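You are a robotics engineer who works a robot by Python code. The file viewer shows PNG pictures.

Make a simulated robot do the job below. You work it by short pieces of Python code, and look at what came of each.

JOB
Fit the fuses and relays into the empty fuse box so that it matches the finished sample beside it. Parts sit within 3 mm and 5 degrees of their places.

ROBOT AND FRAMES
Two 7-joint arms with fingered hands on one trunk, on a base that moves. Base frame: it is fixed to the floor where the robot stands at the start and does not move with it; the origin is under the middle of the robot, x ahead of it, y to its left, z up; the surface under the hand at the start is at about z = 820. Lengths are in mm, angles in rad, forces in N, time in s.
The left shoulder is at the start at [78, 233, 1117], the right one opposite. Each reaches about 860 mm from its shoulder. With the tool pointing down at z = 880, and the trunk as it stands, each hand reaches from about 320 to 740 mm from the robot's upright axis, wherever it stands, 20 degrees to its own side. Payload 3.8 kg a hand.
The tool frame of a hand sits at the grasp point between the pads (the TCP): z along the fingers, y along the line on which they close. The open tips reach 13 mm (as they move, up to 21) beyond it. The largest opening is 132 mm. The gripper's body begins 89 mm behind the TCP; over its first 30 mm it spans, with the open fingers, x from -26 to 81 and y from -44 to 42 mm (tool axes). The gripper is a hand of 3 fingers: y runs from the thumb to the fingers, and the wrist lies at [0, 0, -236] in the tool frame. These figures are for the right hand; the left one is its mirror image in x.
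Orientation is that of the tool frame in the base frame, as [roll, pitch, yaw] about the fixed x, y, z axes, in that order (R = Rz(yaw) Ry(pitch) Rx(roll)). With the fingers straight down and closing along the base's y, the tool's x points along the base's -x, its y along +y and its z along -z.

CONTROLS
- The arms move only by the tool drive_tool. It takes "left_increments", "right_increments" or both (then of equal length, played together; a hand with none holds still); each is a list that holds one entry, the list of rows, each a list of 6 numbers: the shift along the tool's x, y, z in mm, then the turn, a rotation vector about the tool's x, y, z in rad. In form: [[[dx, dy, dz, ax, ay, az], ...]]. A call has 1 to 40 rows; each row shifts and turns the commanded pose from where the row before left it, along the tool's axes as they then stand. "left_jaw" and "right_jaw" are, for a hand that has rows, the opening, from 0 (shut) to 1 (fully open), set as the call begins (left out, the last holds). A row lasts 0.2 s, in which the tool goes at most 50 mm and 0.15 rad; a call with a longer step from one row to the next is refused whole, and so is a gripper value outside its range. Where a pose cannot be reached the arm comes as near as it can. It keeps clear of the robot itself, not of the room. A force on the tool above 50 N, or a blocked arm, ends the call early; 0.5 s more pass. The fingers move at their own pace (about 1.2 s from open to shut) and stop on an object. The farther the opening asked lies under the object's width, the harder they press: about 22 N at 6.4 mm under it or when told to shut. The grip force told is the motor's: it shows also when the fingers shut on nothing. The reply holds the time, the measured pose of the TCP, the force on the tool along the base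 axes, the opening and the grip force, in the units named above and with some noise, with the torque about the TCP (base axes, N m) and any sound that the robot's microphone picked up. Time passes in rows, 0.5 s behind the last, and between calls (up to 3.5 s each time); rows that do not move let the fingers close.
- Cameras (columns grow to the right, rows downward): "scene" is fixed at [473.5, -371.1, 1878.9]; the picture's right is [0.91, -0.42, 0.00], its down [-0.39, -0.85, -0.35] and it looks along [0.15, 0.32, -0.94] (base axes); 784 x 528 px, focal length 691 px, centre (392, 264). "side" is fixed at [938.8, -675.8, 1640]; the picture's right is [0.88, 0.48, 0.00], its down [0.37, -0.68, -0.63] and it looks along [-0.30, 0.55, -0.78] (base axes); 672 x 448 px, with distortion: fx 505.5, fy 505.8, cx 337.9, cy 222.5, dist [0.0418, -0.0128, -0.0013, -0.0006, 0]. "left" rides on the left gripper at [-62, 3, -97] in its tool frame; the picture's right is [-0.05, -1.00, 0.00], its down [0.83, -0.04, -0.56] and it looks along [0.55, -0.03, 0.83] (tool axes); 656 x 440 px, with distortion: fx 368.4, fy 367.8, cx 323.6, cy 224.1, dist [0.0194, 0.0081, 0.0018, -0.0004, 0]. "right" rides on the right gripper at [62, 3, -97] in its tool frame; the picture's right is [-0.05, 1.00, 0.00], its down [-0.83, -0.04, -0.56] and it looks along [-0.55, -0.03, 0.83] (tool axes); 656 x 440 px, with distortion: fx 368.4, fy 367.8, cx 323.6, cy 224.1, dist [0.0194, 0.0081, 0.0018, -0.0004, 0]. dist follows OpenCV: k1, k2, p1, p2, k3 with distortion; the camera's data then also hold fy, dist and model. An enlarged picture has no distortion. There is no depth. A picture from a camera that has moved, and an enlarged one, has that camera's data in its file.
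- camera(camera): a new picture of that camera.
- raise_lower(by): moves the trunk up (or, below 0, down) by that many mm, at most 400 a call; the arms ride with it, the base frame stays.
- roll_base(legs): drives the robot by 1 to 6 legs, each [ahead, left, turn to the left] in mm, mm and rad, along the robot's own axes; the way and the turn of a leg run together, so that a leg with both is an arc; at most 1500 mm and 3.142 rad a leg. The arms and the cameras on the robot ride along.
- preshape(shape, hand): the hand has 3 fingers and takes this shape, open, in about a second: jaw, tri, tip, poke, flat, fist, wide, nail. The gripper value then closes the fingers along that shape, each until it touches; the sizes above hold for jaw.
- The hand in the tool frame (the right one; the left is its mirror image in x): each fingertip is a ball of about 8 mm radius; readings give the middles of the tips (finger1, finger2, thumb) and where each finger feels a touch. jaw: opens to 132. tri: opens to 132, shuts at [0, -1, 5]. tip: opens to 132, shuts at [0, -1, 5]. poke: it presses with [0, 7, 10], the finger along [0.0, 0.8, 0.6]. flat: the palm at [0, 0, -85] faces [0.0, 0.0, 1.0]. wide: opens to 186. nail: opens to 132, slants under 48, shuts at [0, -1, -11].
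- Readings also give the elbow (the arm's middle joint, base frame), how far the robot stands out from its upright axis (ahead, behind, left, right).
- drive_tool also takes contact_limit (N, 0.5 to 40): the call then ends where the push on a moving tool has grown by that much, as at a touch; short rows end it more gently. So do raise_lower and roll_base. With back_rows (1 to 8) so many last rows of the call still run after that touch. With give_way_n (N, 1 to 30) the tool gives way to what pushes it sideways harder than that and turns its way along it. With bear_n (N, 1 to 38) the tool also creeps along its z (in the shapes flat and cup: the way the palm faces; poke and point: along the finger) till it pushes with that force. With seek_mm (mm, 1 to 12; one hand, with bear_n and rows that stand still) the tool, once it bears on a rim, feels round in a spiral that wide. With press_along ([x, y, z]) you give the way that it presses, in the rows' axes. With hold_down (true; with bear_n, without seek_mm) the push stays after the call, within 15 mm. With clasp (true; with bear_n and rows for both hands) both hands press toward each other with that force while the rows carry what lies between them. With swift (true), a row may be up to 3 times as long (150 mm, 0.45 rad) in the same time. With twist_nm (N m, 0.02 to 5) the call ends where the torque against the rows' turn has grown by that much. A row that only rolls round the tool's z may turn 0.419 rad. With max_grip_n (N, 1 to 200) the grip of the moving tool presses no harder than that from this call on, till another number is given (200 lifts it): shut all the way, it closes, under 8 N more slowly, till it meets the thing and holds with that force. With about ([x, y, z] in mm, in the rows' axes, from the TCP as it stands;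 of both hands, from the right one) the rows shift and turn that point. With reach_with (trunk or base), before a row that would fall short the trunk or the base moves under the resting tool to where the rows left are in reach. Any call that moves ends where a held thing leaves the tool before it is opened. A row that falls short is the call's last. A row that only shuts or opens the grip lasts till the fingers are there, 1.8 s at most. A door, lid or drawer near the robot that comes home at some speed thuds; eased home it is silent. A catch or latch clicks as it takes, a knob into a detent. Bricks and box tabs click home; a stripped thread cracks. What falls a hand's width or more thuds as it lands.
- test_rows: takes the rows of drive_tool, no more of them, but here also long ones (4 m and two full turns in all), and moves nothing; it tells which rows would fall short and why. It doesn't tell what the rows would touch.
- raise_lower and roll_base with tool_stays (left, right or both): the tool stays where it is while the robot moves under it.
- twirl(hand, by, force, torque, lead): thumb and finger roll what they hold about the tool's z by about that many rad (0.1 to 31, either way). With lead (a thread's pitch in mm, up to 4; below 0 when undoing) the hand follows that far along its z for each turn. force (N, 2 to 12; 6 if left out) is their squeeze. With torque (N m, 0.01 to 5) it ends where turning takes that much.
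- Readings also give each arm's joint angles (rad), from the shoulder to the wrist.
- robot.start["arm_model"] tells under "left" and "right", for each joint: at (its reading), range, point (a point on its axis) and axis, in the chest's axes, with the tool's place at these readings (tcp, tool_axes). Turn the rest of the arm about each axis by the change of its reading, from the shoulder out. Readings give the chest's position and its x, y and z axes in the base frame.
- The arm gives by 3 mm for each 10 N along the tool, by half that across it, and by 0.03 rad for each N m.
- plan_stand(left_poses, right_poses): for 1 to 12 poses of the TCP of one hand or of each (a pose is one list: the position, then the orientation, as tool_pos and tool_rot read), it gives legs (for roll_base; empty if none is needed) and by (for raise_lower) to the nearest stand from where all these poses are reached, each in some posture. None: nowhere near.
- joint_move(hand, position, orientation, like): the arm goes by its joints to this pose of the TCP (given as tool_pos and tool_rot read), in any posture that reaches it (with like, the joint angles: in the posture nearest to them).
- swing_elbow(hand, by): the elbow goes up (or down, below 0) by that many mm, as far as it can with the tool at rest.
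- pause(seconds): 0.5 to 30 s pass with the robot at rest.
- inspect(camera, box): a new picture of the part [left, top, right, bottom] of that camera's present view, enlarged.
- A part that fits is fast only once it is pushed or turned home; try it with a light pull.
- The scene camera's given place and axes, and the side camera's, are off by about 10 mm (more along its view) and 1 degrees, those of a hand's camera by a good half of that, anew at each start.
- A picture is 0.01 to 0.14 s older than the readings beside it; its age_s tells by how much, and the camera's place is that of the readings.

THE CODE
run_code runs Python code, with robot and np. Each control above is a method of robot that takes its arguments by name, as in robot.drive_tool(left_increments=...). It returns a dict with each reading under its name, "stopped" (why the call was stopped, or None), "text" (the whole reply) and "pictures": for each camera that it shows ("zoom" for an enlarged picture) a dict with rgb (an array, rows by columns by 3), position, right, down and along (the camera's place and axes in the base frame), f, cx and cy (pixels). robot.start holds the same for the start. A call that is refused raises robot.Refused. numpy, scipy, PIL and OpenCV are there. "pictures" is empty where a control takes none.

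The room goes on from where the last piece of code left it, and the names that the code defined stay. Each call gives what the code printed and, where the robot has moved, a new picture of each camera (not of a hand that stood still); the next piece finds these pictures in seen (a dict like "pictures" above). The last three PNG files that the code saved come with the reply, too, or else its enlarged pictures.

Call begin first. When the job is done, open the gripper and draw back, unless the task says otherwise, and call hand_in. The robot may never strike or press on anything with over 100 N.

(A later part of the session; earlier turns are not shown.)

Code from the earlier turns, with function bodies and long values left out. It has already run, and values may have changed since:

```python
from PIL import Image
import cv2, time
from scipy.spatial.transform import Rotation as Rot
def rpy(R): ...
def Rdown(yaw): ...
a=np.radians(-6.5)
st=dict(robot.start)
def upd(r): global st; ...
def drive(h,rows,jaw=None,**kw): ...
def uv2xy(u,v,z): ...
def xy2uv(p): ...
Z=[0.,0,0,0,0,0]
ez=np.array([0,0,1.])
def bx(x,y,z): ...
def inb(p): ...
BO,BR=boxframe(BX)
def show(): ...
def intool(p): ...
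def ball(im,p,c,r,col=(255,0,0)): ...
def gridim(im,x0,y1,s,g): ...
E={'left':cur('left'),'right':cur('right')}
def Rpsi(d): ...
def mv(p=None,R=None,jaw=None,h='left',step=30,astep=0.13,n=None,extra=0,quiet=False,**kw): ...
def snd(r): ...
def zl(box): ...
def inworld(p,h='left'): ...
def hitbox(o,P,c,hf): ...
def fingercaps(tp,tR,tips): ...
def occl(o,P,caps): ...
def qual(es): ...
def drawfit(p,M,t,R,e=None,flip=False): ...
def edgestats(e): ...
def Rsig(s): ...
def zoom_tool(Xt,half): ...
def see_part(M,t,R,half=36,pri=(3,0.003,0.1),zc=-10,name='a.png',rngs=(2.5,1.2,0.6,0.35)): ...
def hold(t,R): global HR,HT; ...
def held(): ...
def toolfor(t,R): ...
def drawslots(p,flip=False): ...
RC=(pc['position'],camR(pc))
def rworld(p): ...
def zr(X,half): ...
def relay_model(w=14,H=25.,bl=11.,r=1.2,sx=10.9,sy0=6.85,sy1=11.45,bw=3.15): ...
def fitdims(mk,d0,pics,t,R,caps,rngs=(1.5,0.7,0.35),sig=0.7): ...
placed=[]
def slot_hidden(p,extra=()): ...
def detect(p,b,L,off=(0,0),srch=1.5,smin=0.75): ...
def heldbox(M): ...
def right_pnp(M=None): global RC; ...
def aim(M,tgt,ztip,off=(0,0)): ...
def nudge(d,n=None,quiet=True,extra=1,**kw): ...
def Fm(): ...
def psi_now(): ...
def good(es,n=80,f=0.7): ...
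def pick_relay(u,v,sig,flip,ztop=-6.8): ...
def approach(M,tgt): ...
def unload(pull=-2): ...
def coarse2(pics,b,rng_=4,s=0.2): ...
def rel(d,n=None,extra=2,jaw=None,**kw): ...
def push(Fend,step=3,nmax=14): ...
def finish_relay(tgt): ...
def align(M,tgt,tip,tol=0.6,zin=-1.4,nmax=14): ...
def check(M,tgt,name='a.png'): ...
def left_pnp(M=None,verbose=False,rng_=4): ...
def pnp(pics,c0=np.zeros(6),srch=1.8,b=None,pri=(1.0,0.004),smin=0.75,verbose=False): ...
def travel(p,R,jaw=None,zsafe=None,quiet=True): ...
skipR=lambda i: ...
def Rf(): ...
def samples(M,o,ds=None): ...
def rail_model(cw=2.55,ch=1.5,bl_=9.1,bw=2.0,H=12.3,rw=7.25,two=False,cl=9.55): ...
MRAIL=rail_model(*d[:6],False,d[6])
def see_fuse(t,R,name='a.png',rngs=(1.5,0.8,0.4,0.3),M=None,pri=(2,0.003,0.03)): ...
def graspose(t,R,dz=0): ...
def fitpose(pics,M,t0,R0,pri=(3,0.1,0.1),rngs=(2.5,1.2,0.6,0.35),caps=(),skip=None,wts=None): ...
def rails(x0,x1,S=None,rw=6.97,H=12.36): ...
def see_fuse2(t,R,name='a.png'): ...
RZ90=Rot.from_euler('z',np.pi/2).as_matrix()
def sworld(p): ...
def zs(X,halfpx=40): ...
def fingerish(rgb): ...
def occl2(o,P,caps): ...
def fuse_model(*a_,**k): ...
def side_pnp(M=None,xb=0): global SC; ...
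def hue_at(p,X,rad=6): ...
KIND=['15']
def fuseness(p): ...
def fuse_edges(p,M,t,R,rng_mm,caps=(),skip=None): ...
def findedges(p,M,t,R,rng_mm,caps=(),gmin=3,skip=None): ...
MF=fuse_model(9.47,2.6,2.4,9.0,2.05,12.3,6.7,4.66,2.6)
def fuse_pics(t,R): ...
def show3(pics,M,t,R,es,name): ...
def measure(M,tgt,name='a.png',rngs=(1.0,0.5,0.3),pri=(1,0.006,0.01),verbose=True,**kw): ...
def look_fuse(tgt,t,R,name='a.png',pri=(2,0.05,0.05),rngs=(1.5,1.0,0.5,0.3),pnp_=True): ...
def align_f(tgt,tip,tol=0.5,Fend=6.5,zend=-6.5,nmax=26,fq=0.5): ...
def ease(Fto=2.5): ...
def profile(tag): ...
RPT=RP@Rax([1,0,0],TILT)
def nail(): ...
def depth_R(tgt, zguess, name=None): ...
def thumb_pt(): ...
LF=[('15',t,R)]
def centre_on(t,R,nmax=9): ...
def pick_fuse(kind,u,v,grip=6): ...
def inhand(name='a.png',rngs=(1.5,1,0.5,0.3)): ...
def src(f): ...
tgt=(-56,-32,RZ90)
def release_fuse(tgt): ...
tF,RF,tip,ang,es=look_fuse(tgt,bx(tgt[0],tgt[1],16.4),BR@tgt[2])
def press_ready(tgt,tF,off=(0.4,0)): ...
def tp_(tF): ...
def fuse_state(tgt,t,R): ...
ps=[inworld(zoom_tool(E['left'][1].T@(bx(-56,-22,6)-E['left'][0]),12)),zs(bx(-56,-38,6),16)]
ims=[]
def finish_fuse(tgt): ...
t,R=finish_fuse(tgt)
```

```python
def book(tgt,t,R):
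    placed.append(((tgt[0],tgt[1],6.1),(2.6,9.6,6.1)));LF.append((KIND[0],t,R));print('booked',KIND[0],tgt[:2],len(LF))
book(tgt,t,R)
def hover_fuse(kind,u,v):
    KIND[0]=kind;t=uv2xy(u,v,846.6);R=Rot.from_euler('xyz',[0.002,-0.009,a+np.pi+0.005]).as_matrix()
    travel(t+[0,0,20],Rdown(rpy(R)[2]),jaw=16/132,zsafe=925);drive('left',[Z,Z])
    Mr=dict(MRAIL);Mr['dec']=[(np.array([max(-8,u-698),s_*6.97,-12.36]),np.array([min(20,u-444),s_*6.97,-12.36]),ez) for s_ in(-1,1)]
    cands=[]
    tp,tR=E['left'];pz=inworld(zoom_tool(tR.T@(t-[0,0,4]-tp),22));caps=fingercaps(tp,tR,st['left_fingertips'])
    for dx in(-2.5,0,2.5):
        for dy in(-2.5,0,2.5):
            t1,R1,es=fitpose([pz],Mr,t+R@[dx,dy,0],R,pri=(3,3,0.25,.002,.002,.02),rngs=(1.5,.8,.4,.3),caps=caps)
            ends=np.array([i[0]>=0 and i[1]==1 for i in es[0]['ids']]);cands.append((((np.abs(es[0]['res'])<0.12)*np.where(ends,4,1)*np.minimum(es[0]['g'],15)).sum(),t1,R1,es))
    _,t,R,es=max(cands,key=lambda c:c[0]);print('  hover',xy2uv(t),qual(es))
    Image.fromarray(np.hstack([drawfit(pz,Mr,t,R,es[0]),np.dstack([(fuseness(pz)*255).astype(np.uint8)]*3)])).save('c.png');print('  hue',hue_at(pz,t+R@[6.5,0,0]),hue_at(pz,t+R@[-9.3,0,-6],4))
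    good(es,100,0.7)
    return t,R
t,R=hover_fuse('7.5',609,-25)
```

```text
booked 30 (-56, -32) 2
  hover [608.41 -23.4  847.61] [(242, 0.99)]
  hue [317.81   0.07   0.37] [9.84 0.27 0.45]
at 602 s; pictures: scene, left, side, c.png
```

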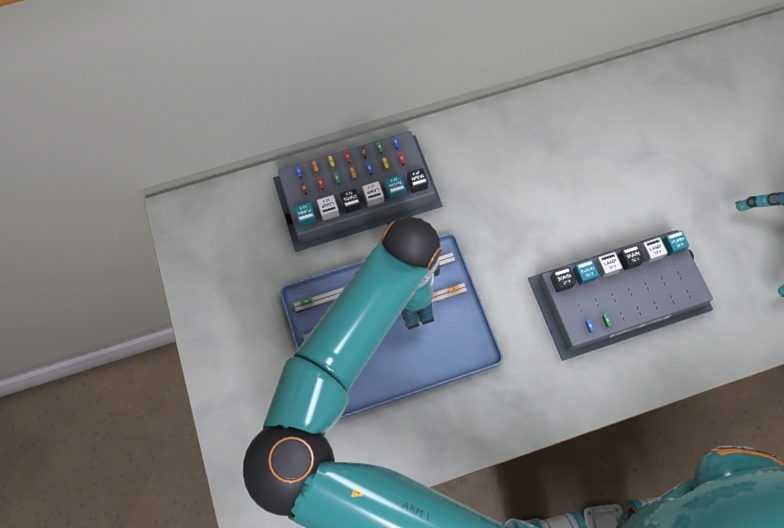

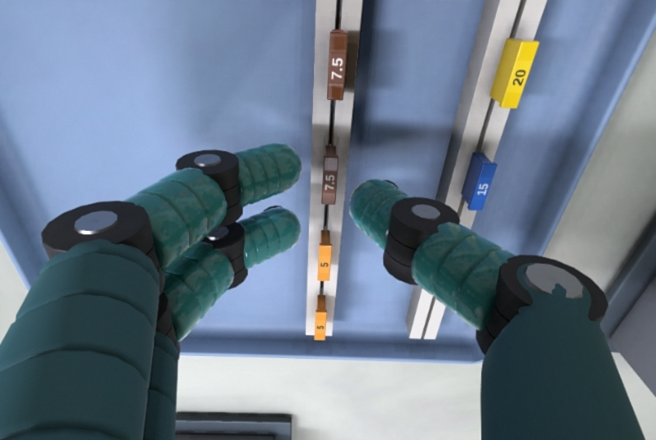

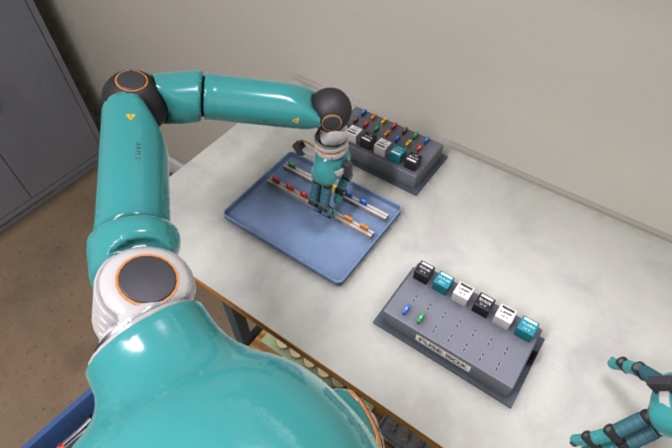

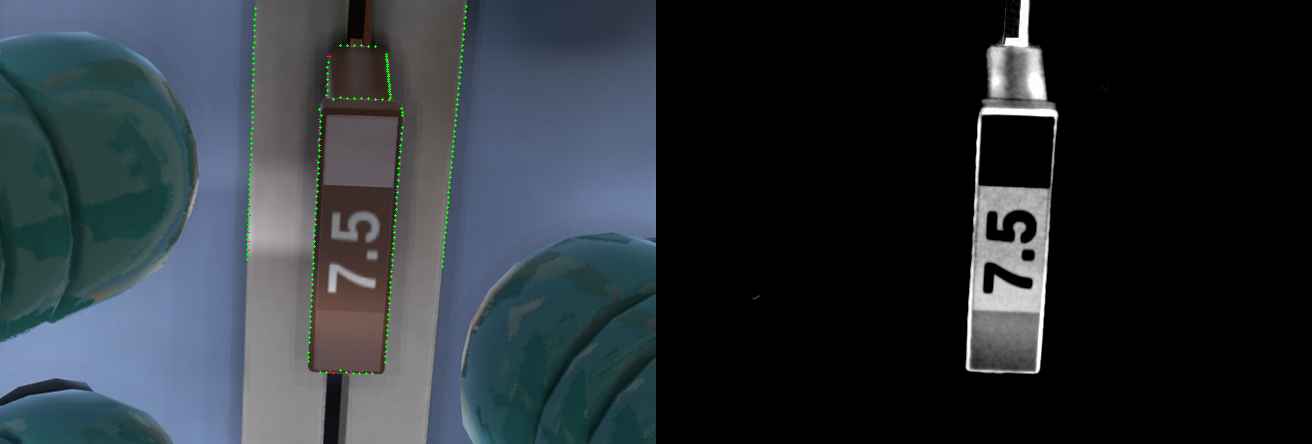

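```python
def grab_fuse(t,R,grip=6):
    r=mv(*graspose(t,R,3),step=4,contact_limit=4,extra=1,quiet=True);assert not r['stopped']
    t,R=centre_on(t,R);hold(t,R);print('  pre',HT)
    r=drive('left',[Z,Z,Z],jaw=0,max_grip_n=grip);r=drive('left',[Z,Z,Z])
    print('  grip',st['left_grip_width'],st['left_grasp_force'],st['left_fingertips'],r.get('left_touch'),Fm())
    hold(t+[0,0,0.8],R)
    r=mv(E['left'][0]+[0,0,11],step=1.5,extra=1,contact_limit=6,quiet=True);assert not r['stopped'],r['text']
    inhand('b.png')
    mv(E['left'][0]+[0,0,25],step=5,extra=1,quiet=True);inhand()
    print('  held',st['left_grasp_force'],st['left_fingertips'])
grab_fuse(t,R)
```

```text
fuse uvz [608.04 -23.55 848.57] yaw 180.09 rail True 848.57 [(214, 0.86)] [(143, 0.86)]
  fuse uvz [608.85 -23.27 847.76] yaw 180.05 rail True 847.77 [(212, 0.83)] [(145, 0.92)]
  fuse uvz [607.9  -23.69 847.22] yaw 179.86 rail True 847.22 [(215, 0.92)] [(144, 0.86)]
  fuse uvz [608.78 -23.37 847.5 ] yaw 180.04 rail True 847.51 [(212, 0.82)] [(145, 0.92)]
  fuse uvz [609.23 -23.25 848.44] yaw 180.03 rail True 848.45 [(213, 0.82)] [(145, 0.92)]
  fuse uvz [608.28 -23.75 848.95] yaw 179.93 rail True 848.95 [(215, 0.93)] [(144, 0.86)]
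  fuse uvz [607.83 -24.04 848.4 ] yaw 180.01 rail True 848.4 [(214, 0.95)] [(144, 0.87)]
  fuse uvz [607.4  -24.28 847.3 ] yaw 179.98 rail True 847.29 [(214, 0.94)] [(143, 0.85)]
  fuse uvz [607.02 -24.68 847.98] yaw 180.05 rail True 847.98 [(214, 0.96)] [(144, 0.85)]
  left to go [-0.67  0.57 -0.15] F [ 0.03 -0.06 -0.56]
  pre [-0.68  1.41  1.25]
  grip 0.5 5.8 [[-11.3, 7.1, 5.9], [11.8, 8.5, 5.4], [0.4, -8.6, 2.9]] [[-9.9, 2.6, 9.4], [9.2, 2.7, 4.0], [-0.2, -2.3, 5.4]] [-0.2  -1.37  0.36]
  inhand [-0.87 -0.08  0.24] [ 3.05 -0.31 -9.65] [(98, 0.93)] 0.2 4.2
  inhand [-0.91  0.05  0.29] [-1.36  0.34 -9.77] [(95, 0.83)] 0.2 4.3
  held 4.3 [[-11.7, 5.8, 5.1], [11.8, 8.5, 5.4], [0.4, -8.6, 2.9]]
at 615 s; pictures: scene, left, side, b.png, a.png
```

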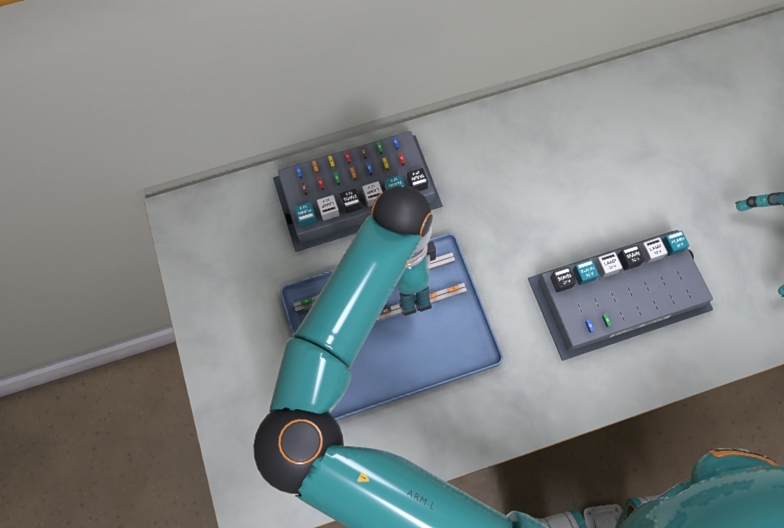

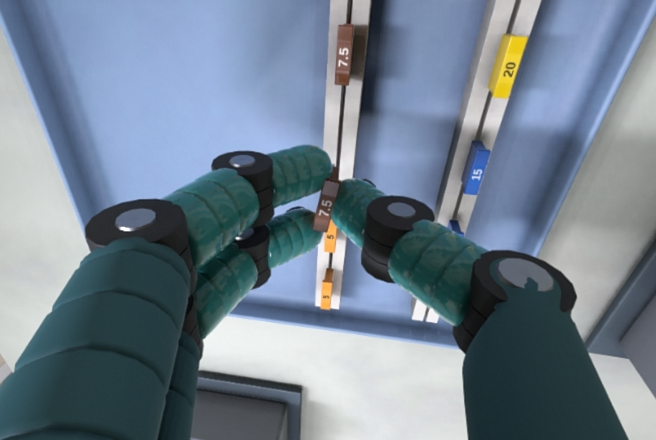

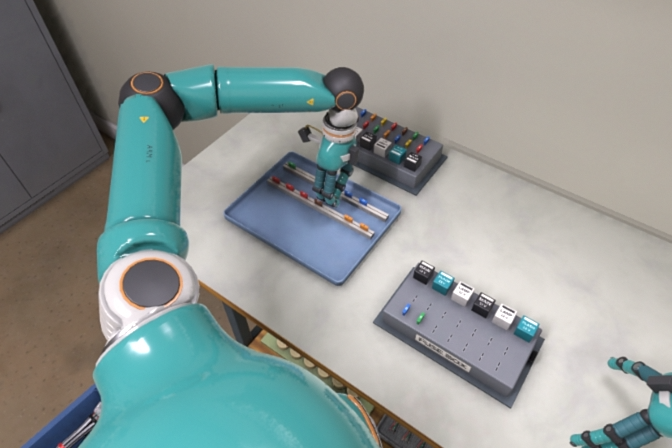

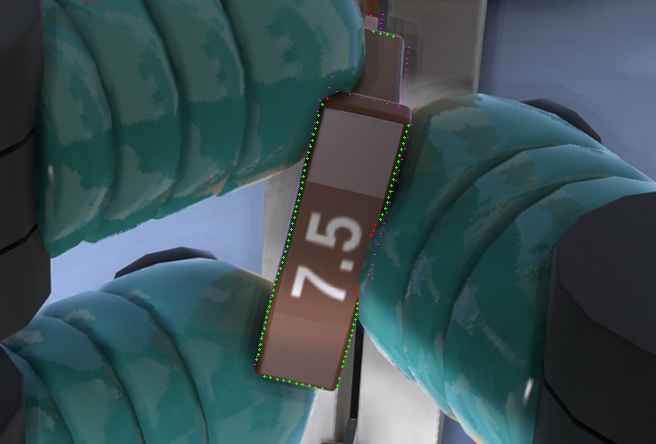

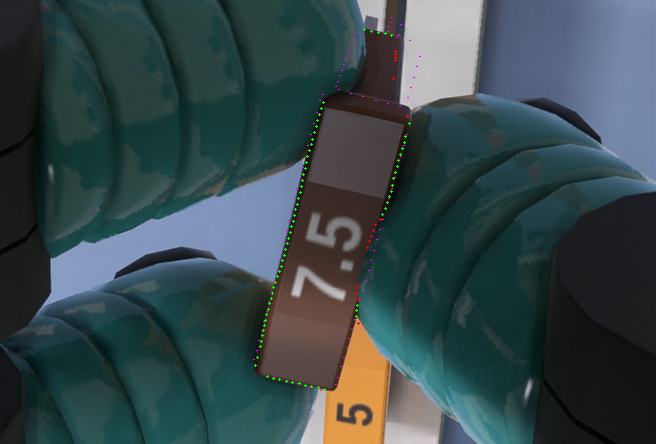

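```python
upd(robot.pause(seconds=2))
hold(*held());HR=Rf()@Rot.from_rotvec(np.radians([4,0,-9.7])).as_matrix()
inhand()
print(st['left_grasp_force'],st['left_fingertips'],st.get('left_touch'))
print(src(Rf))
```

```text
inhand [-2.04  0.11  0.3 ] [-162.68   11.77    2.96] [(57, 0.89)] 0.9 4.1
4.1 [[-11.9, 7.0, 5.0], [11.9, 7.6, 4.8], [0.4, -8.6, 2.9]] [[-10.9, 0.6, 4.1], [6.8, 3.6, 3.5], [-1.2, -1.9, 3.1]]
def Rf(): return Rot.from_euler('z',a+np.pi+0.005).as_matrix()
at 617 s; pictures: scene, side, a.png
```

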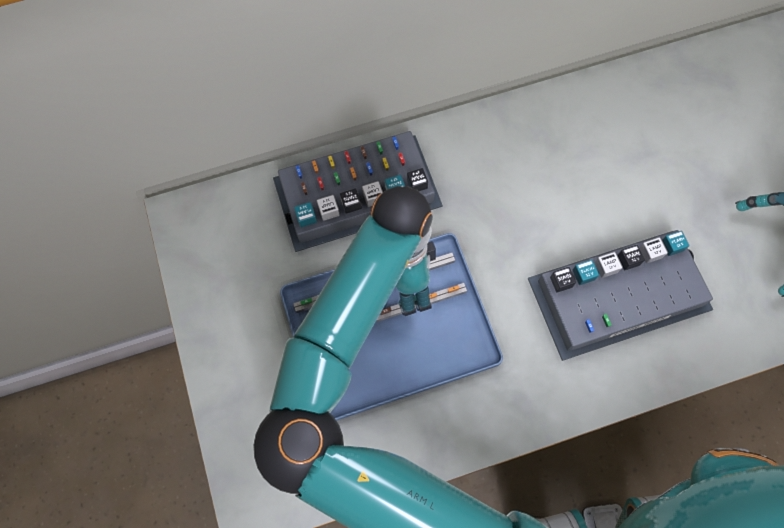

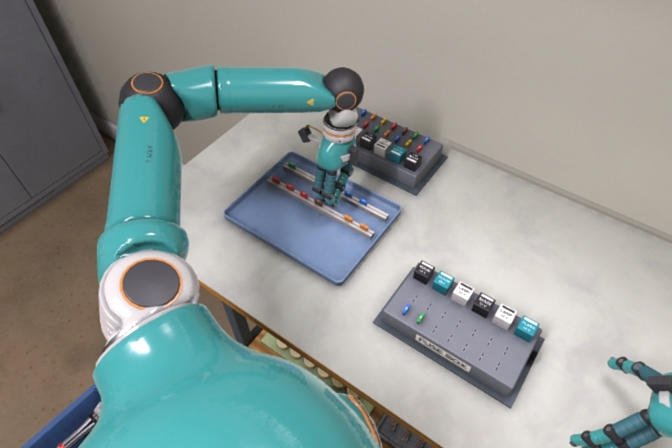

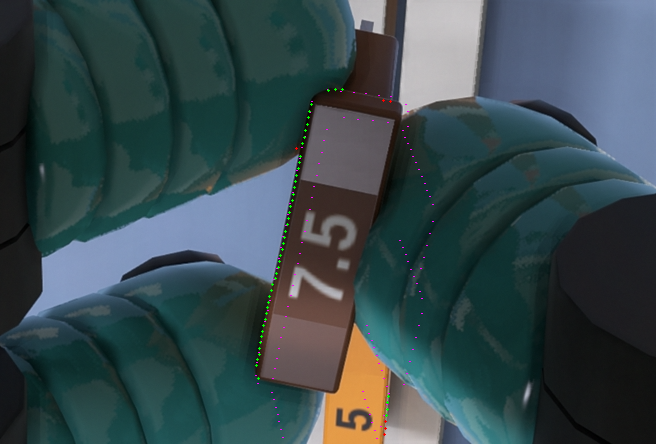

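```python
HT=np.array([-0.9,0.2,0.2]);HR=E['left'][1].T@Rf()@Rot.from_rotvec(np.radians([4,0,-8])).as_matrix()
inhand();upd(robot.pause(seconds=2));inhand()
print(st['left_grasp_force'],st['left_fingertips'],st.get('left_touch'))
```

```text
inhand [-0.75  0.2   0.24] [ 5.94 -0.17 -7.05] [(105, 0.62)] 0.9 4.1
  inhand [-0.73  0.19  0.28] [ 6.15 -0.2  -7.04] [(106, 0.61)] 0.9 4.2
4.2 [[-11.9, 7.0, 5.0], [11.9, 7.6, 4.8], [0.4, -8.6, 2.9]] [[-11.8, 1.4, 3.7], [7.5, 2.4, 3.3], [-1.2, -1.8, 3.1]]
at 619 s; pictures: scene, side, a.png
```

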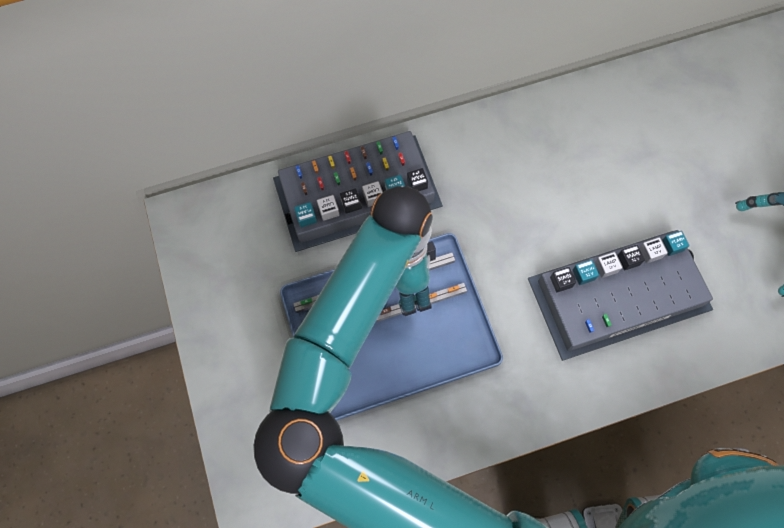

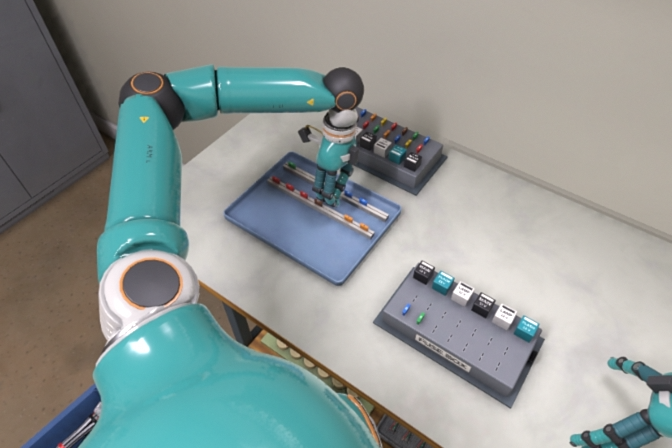

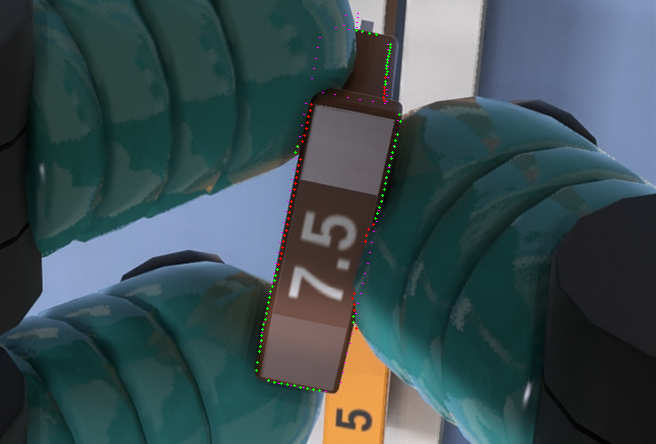

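```python
tgt=(-28,-32,RZ90)
def approach_f(tgt,z=16):
    travel(*aim(MF,tgt,z),zsafe=925);drive('left',[Z,Z])
    print(left_pnp(MF,rng_=6))
    tip,ang,es=measure(MF,tgt,pri=(2,0.08,0.08),rngs=(1.5,1,.5,.3))
    print(st['left_grip_width'],st['left_grasp_force'],st['left_fingertips']);return tip,ang,es
tip,ang,es=approach_f(tgt)
```

```text
(21, 0.018)
  tip [ 2.9  -0.68 17.61] ang [-1.11 -6.96 -1.05] inhand [-1.6   0.17 -1.18] q [(88, 0.74), (70, 0.89), (80, 0.65)] 21 22
1.2 3.7 [[-11.9, 7.0, 5.0], [11.9, 7.6, 4.8], [0.4, -8.6, 2.9]]
at 624 s; pictures: scene, left, side, a.png
```

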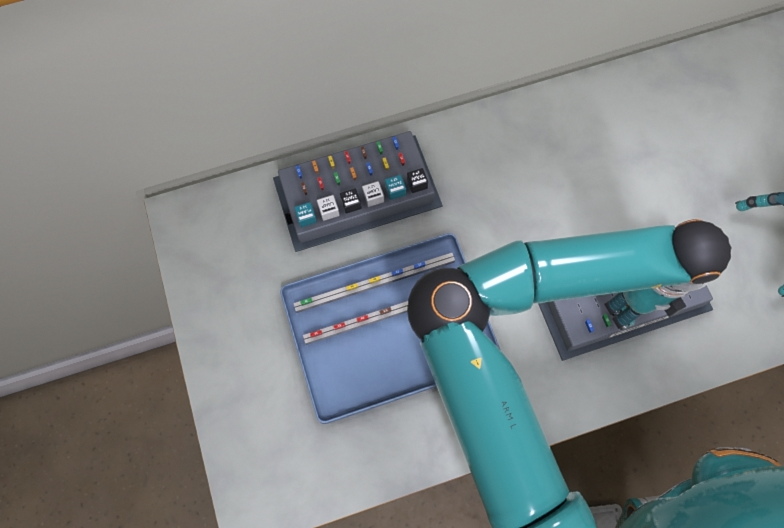

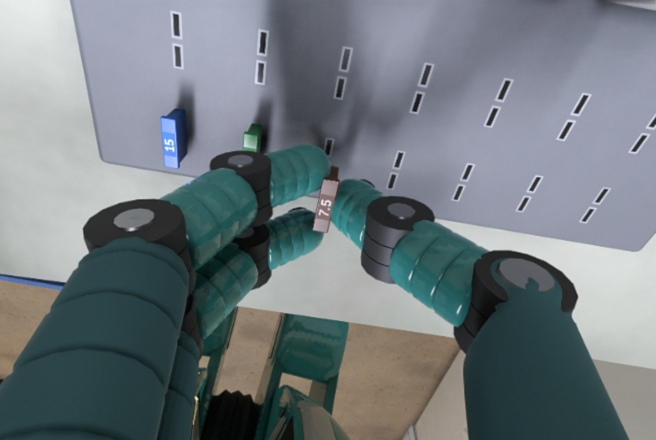

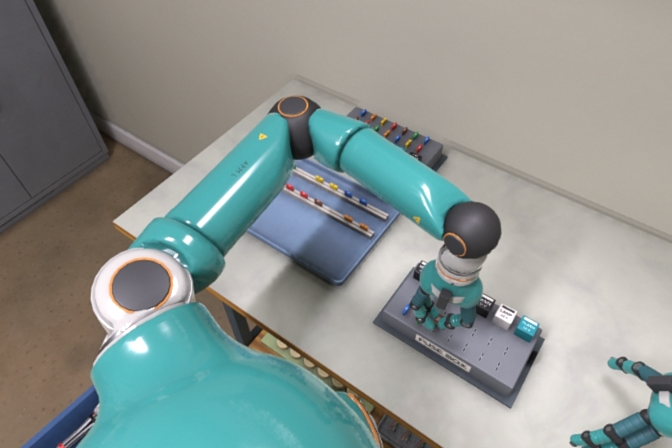

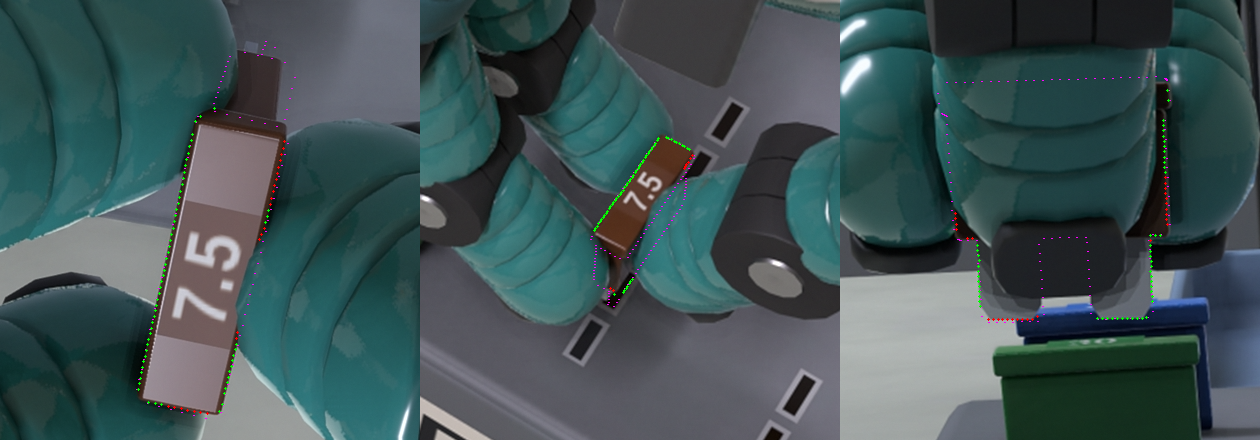

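```python
t,R=held();pics=fuse_pics(t,R)
def redness(p):
    im=cv2.GaussianBlur(np.ascontiguousarray(p['rgb']).astype(np.float32),(0,0),0.7)
    return (im[...,0]-0.5*im[...,1]-0.5*im[...,2])/(im.mean(2)+25)
row1=np.hstack([(fuseness(p)*255).astype(np.uint8)[:440,118:538] for p in pics])
row2=np.hstack([np.clip(128+redness(p)*500,0,255).astype(np.uint8)[:440,118:538] for p in pics])
Image.fromarray(np.vstack([row1,row2])).save('a.png')
r_=redness(pics[0]);print(r_[85,340:420:4].round(2));print(pics[0]['rgb'][85,340:420:8])
```

```text
[-0.02  0.11  0.12  0.14  0.12  0.13  0.13  0.15  0.15  0.14  0.12 -0.02 -0.07 -0.06 -0.07 -0.07 -0.07 -0.06 -0.06 -0.07]
[[ 30  32  30]
 [ 44  35  36]
 [ 47  39  40]
 [ 51  41  42]
 [ 51  41  40]
 [ 59  49  50]
 [ 84  86  96]
 [ 85  87  98]
 [ 89  92 102]
 [ 90  92 102]]
at 624 s; pictures: a.png
```

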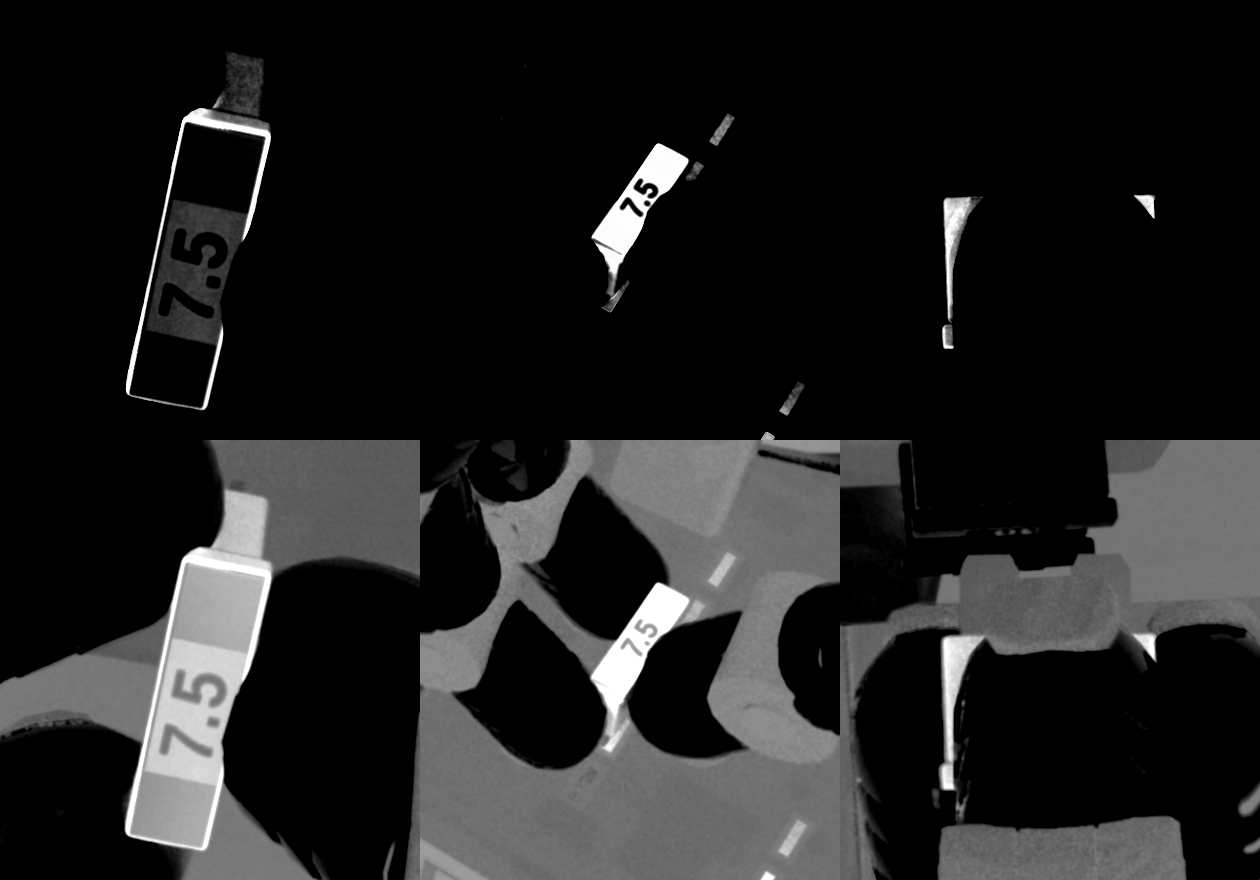

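```python
_fuseness=fuseness
def whichcam(p):
    if p['rgb'].shape[0]==448: return 'side'
    return 'right' if np.linalg.norm(np.array(p['position'])-RC[0])<20 else 'left'
def fuseness(p):
    if KIND[0] in('7.5',):
        key='_r'+KIND[0]
        if key not in p:
            lo,hi={'left':(-0.02,0.12),'side':(0.14,0.4),'right':(0.02,0.22)}[whichcam(p)]
            p[key]=np.clip((redness(p)-lo)/(hi-lo),0,1).astype(np.float32)
        return p[key]
    return _fuseness(p)
print([p['rgb'].shape for p in pics])
tip,ang,es=measure(MF,tgt,pri=(2,0.08,0.08),rngs=(1.5,1,.5,.3))
```

```text
[(444, 656, 3), (448, 672, 3), (444, 656, 3)]
  tip [ 1.3  -0.74 17.44] ang [-1.19 -2.03 -0.65] inhand [-1.55  0.14 -1.13] q [(114, 0.85), (62, 0.44), (86, 0.77)] 21 20
at 624 s; pictures: a.png
```

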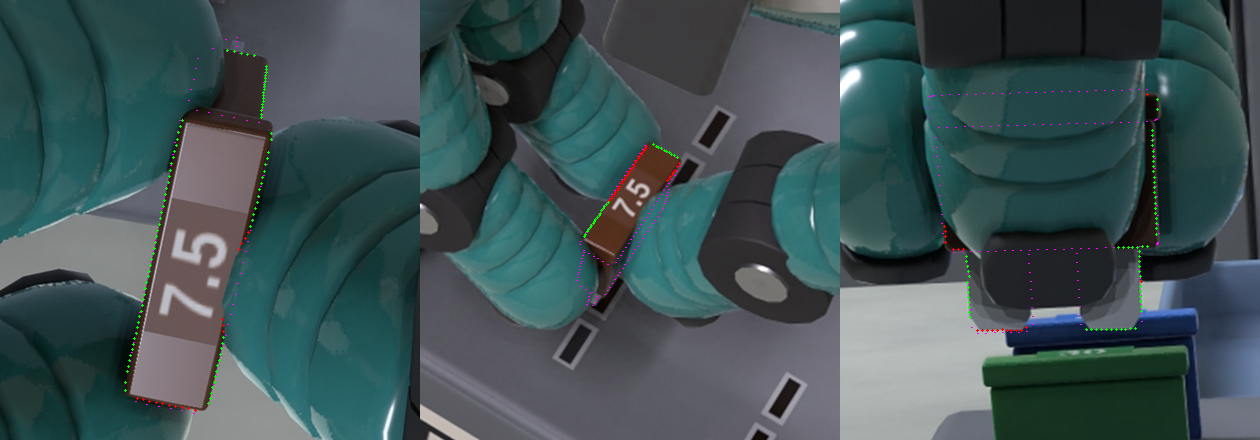

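```python
def lower_f(tgt):
    r=mv(*aim(MF,tgt,9),step=3,extra=2,contact_limit=5,quiet=True);assert not r['stopped']
    tip,ang,es=measure(MF,tgt,pri=(1.5,0.03,0.03));good(es,40,0.6)
    r=mv(*aim(MF,tgt,3),step=2,extra=2,contact_limit=5,quiet=True);assert not r['stopped']
    tip,ang,es=measure(MF,tgt,pri=(1.5,0.02,0.02));good(es,40,0.6)
    return tip,ang,es
tip,ang,es=lower_f(tgt)
```

```text
tip [-0.56  0.05  9.13] ang [-0.52  0.42 -0.35] inhand [-1.68  0.12 -1.16] q [(114, 0.89), (68, 0.65), (81, 0.88)] 20 26
  tip [0.76 0.86 4.3 ] ang [-0.17  0.02  0.19] inhand [-1.7   0.14 -1.19] q [(115, 0.84), (69, 0.61), (81, 0.88)] 19 22
at 626 s; pictures: scene, left, side, a.png
```

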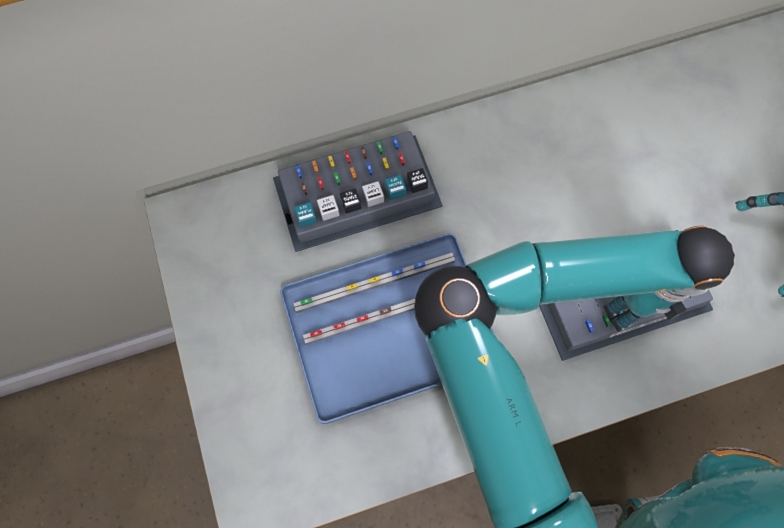

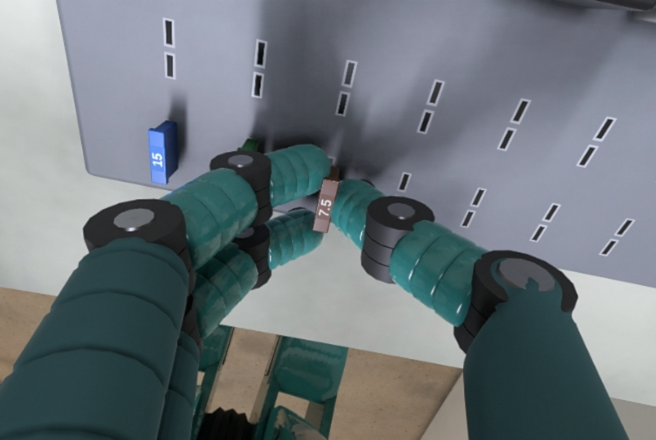

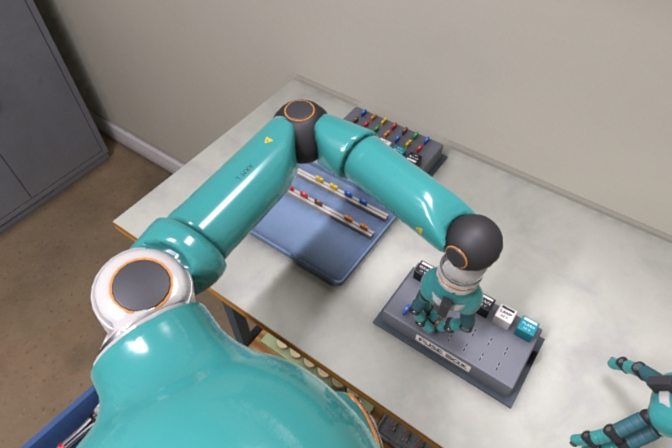

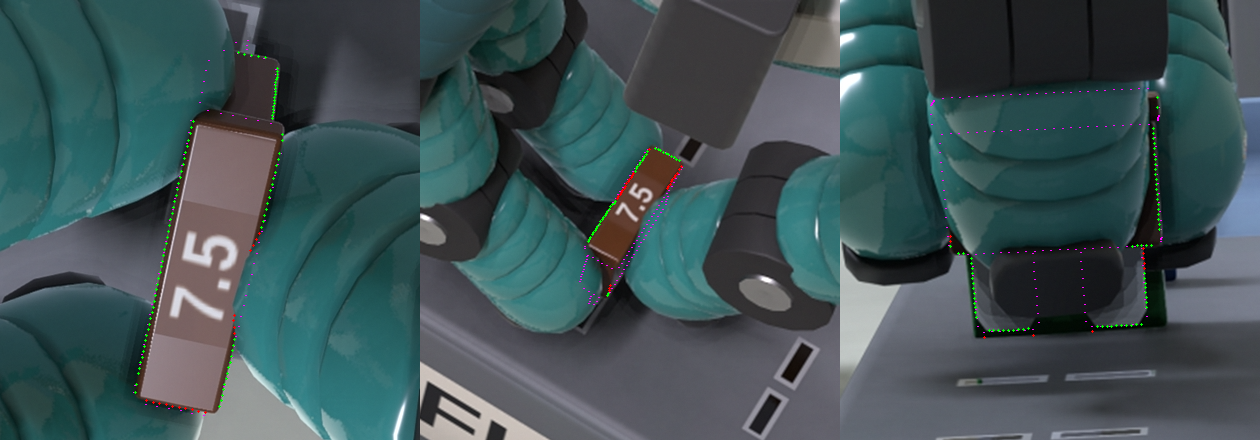

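```python
tip=align_f(tgt,tip,tol=0.4,Fend=6.5)
print(tip,Fm(),st['left_touch'],st['left_fingertips'],st['left_grasp_force'])
```

```text
d [-0.49 -0.56 -2.04] F [0.11 0.36 0.69]  tip [-0.34  0.45  1.76] ang [ 0.1  -0.11  0.22] inhand [-1.7   0.14 -1.12] q [(116, 0.93), (69, 0.46), (77, 0.82)] 18 22
  d [ 0.12 -0.16 -2.3 ] F [-0.01  0.21  1.08]  tip [-0.4   0.57 -0.02] ang [ 0.3  -0.22  0.01] inhand [-1.64  0.17 -1.08] q [(117, 0.93), (69, 0.55), (57, 0.67)] 19 25
  d [ 0.18 -0.26  0.55] F [-0.22  0.8   0.55]  tip [0.12 0.69 0.23] ang [1.14 0.55 0.37] inhand [-1.73  0.13 -1.28] q [(116, 0.91), (69, 0.43), (56, 0.91)] 18 22
  d [-0.05 -0.31  0.4 ] F [-0.17  0.68  0.1 ]  tip [-0.23 -0.15  0.34] ang [1.62 0.74 0.19] inhand [-1.67  0.15 -1.3 ] q [(116, 0.92), (70, 0.43), (55, 0.91)] 18 22
  d [ 0.08  0.05 -1.3 ] F [-0.31  0.59  1.19]  tip [ 0.17 -0.36 -0.11] ang [1.61 1.59 0.45] inhand [-1.65  0.08 -1.46] q [(115, 0.78), (76, 0.41), (54, 0.83)] 18 20
  d [-0.08  0.18 -1.5 ] F [-0.53  0.55  2.16]  tip [-0.54 -0.33 -1.38] ang [ 1.05  0.94 -0.18] inhand [-1.73  0.28 -1.75] q [(118, 0.92), (69, 0.71), (51, 0.8)] 17 23
  d [ 0.27  0.17 -1.5 ] F [-0.62 -0.17  3.68]  tip [-0.21 -0.27 -1.62] ang [ 0.29 -0.5   0.01] inhand [-1.98  0.38 -2.12] q [(122, 0.89), (65, 0.42), (47, 0.85)] 17 22
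  d [-0.09 -0.03 -2.  ] F [-0.3   0.15  5.22]  tip [-0.13 -0.2  -1.93] ang [1.11 0.5  0.04] inhand [-2.24  0.46 -2.95] q [(125, 0.91), (66, 0.42), (42, 0.95)] 17 21
  d [-0.04  0.02 -2.  ] F [-0.94 -0.58  8.76]  tip [-0.12 -0.24 -2.01] ang [0.76 1.01 0.04] inhand [-2.27  0.59 -3.22] q [(123, 0.9), (68, 0.29), (42, 0.93)] 18 19
[-0.12 -0.24 -2.01] [-0.94 -0.58  8.76] [[-10.3, 1.5, 7.1], [6.3, 3.0, 3.9], [0.9, -4.3, 6.4]] [[-12.2, 7.2, 4.8], [12.3, 6.0, 3.5], [-0.1, -8.7, 2.7]] 6.6
at 634 s; pictures: scene, left, side, a.png
```

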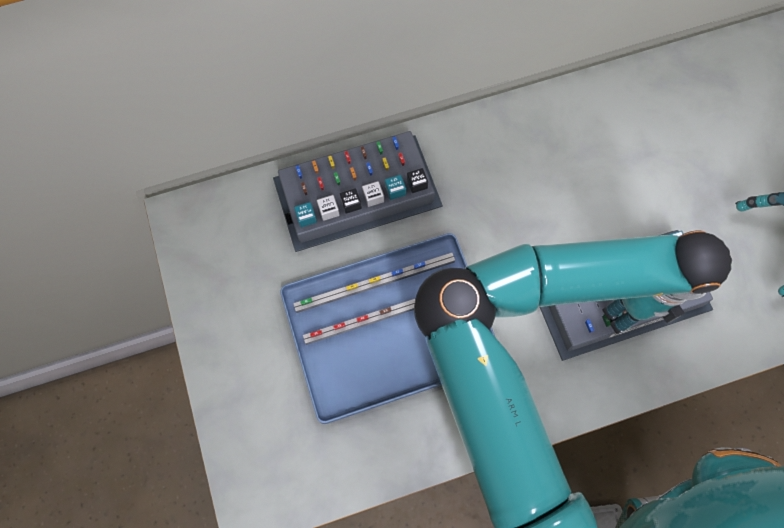

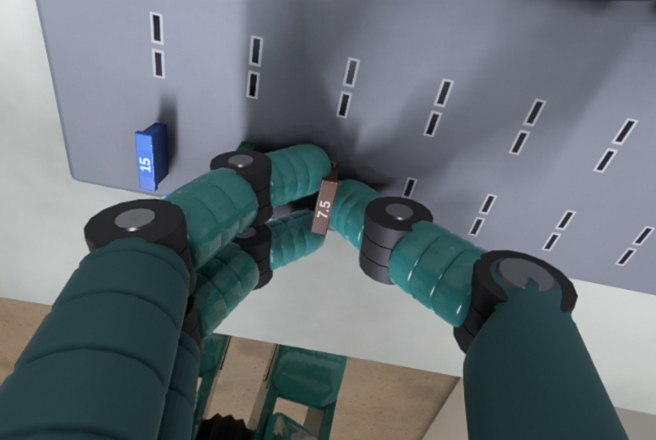

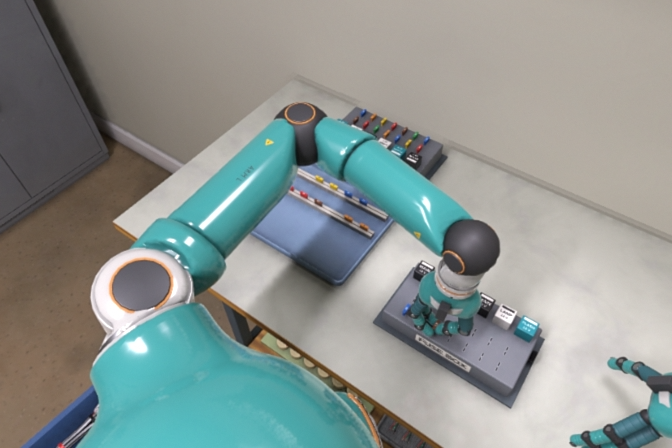

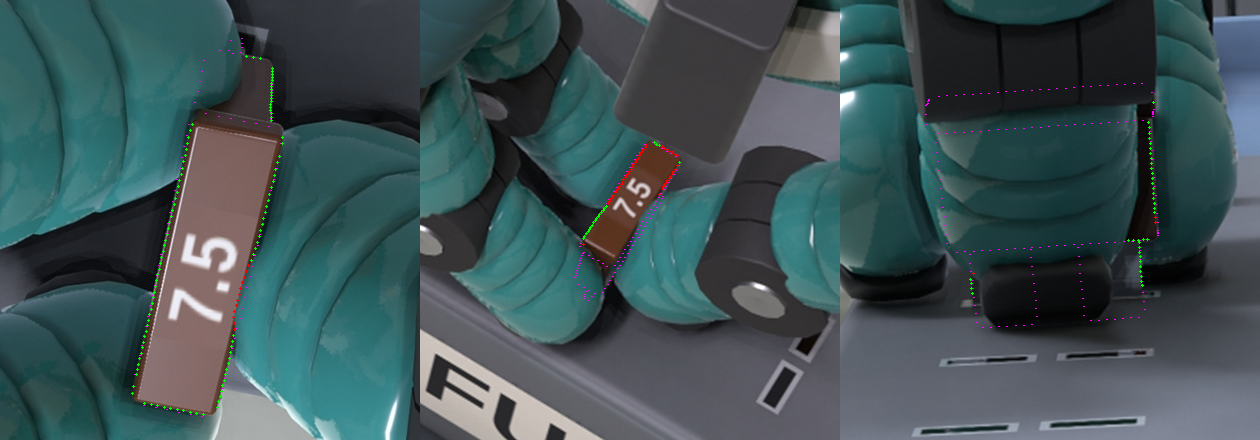

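```python
t,R=release_fuse(tgt)
tF,RF,tip,ang,es=look_fuse(tgt,bx(tgt[0],tgt[1],17),BR@tgt[2])
```

```text
ease [[0.4, -0.4, 3.1], [-0.0, -1.1, 1.1]]
  open 9.0 [[-11.6, 9.8, 4.7], [12.3, 9.4, 6.0], [-0.3, -13.1, 3.7]] [[-11.9, 24.5, 3.1], None, [5.1, -13.9, 13.8]] [-0.13  0.02  0.54]
  up [ 0.14 -0.47  0.12] None
  look tip [ 0.38 -0.06 -1.75] top [-0.88  0.69 17.19] ang [-2.25 -3.81  0.44] [(131, 0.96), (94, 0.48), (147, 0.67)]
at 640 s; pictures: scene, left, side, a.png
```

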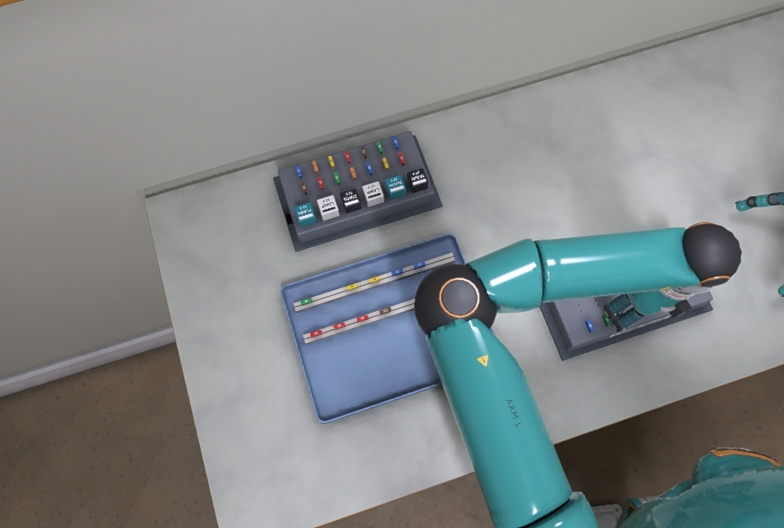

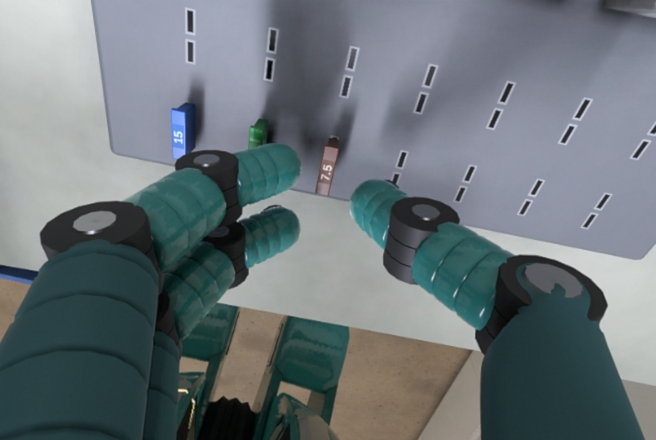

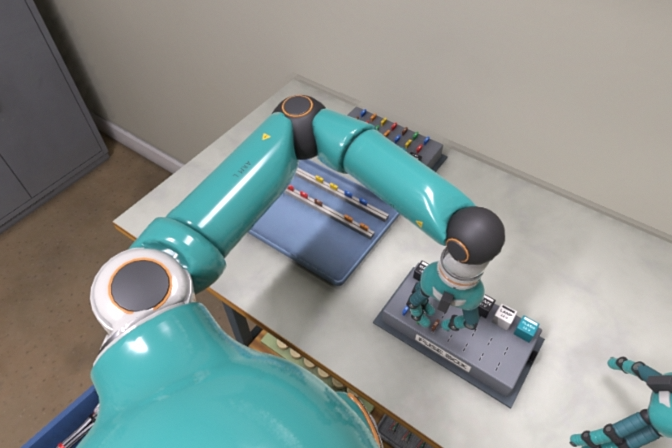

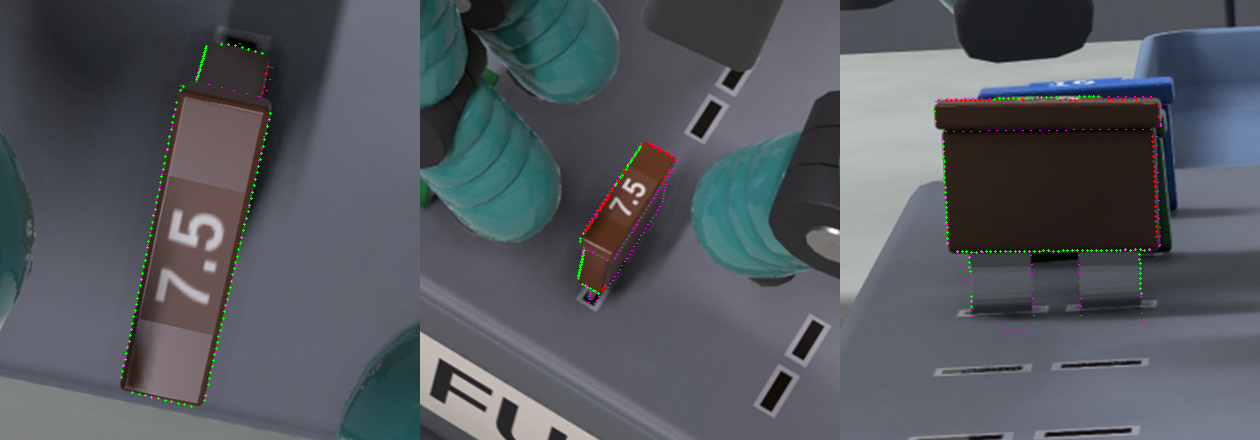

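```python
import copy
MFP=copy.deepcopy(MF);MFP['boxes']=[(c+[0,0,17.5],h,r_) for c,h,r_ in MF['boxes']]
def fuse_state(tgt,ztop,tilt=(0,0),name='a.png'):
    # fit with the blades kept in the slots: depth, two leans
    R=BR@Rot.from_rotvec(np.radians([tilt[0],tilt[1],0])).as_matrix()@tgt[2];t=bx(tgt[0],tgt[1],ztop)
    pics=[inworld(zoom_tool(E['left'][1].T@(t+[0,0,-7]-E['left'][0]),20)),zs(t+[0,0,-6],28),zr(t+[0,0,-8],28)]
    caps=fingercaps(*E['left'],st['left_fingertips']);best=None
    for z0 in np.arange(ztop,max(11.2,ztop-4.1),-1.0) if ztop>11.3 else [11.5]:
        t1,R1,es=fitpose(pics,MFP,bx(tgt[0],tgt[1],z0-17.5),R,pri=(0.05,0.02,1,0.04,0.04,0.001),caps=caps,rngs=(0.8,0.4));sc=sum((np.abs(e['res'])<0.15).sum() for e in es)
        if best is None or sc>best[0]: best=(sc,t1,R1,es)
    sc,t,R,es=best
    if name: show3(pics,MFP,t,R,es,name)
    top=inb(t+R@[0,0,17.5])-[tgt[0],tgt[1],0];ang=np.degrees(Rot.from_matrix(BR.T@R@tgt[2].T).as_rotvec())
    return top,ang,qual(es)
def press_ready(tgt,tF,off=0.6):
    drive('left',[Z,Z,Z],jaw=0,max_grip_n=14)
    th=np.array(st['left_fingertips'][2])+[0,-1.2,10.0]
    r=mv(tF+[0,0,4.5]+BR@[off,0,0]-RPT@th,RPT,step=3,extra=2,contact_limit=4,quiet=True);assert not r['stopped']
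    for k in range(7):
        left_pnp();e=tp_(tF)-[off,0,3.0];print('  thumb err',e,st['left_fingertips'][2],Fm())
        if abs(e[0])<0.45 and abs(e[1])<1.0: break
        rel([-0.6*e[0],-0.6*e[1],-0.6*e[2]])
    for k in range(6):
        e=tp_(tF)-[off,0,0];rel([-0.4*e[0],-0.3*e[1],-max(1.0,min(2.2,e[2]-1.2))]);left_pnp();print('  touch',tp_(tF),Fm())
        if Fm()[2]>0.9: break
press_ready(tgt,tF)
print(fuse_state(tgt,inb(tF)[2],ang[:2]))
```

```text
thumb err [0.2  0.83 1.07] [-0.1, -3.1, 2.2] [ 0.33 -0.36 -0.17]
  touch [ 0.5  -0.06  0.98] [0.09 0.   0.36]
  touch [ 0.54 -0.03  1.12] [ 0.09 -0.06 -0.34]
  touch [ 0.52 -0.01  1.13] [-0.16  0.04  0.31]
  touch [ 0.66 -0.1   0.25] [-0.04  0.28  3.19]
(array([-1.72,  0.61, 17.03]), array([-1.85, -5.62,  0.05]), [(29, 0.79), (34, 0.65), (147, 0.54)])
at 646 s; pictures: scene, left, side, a.png
```

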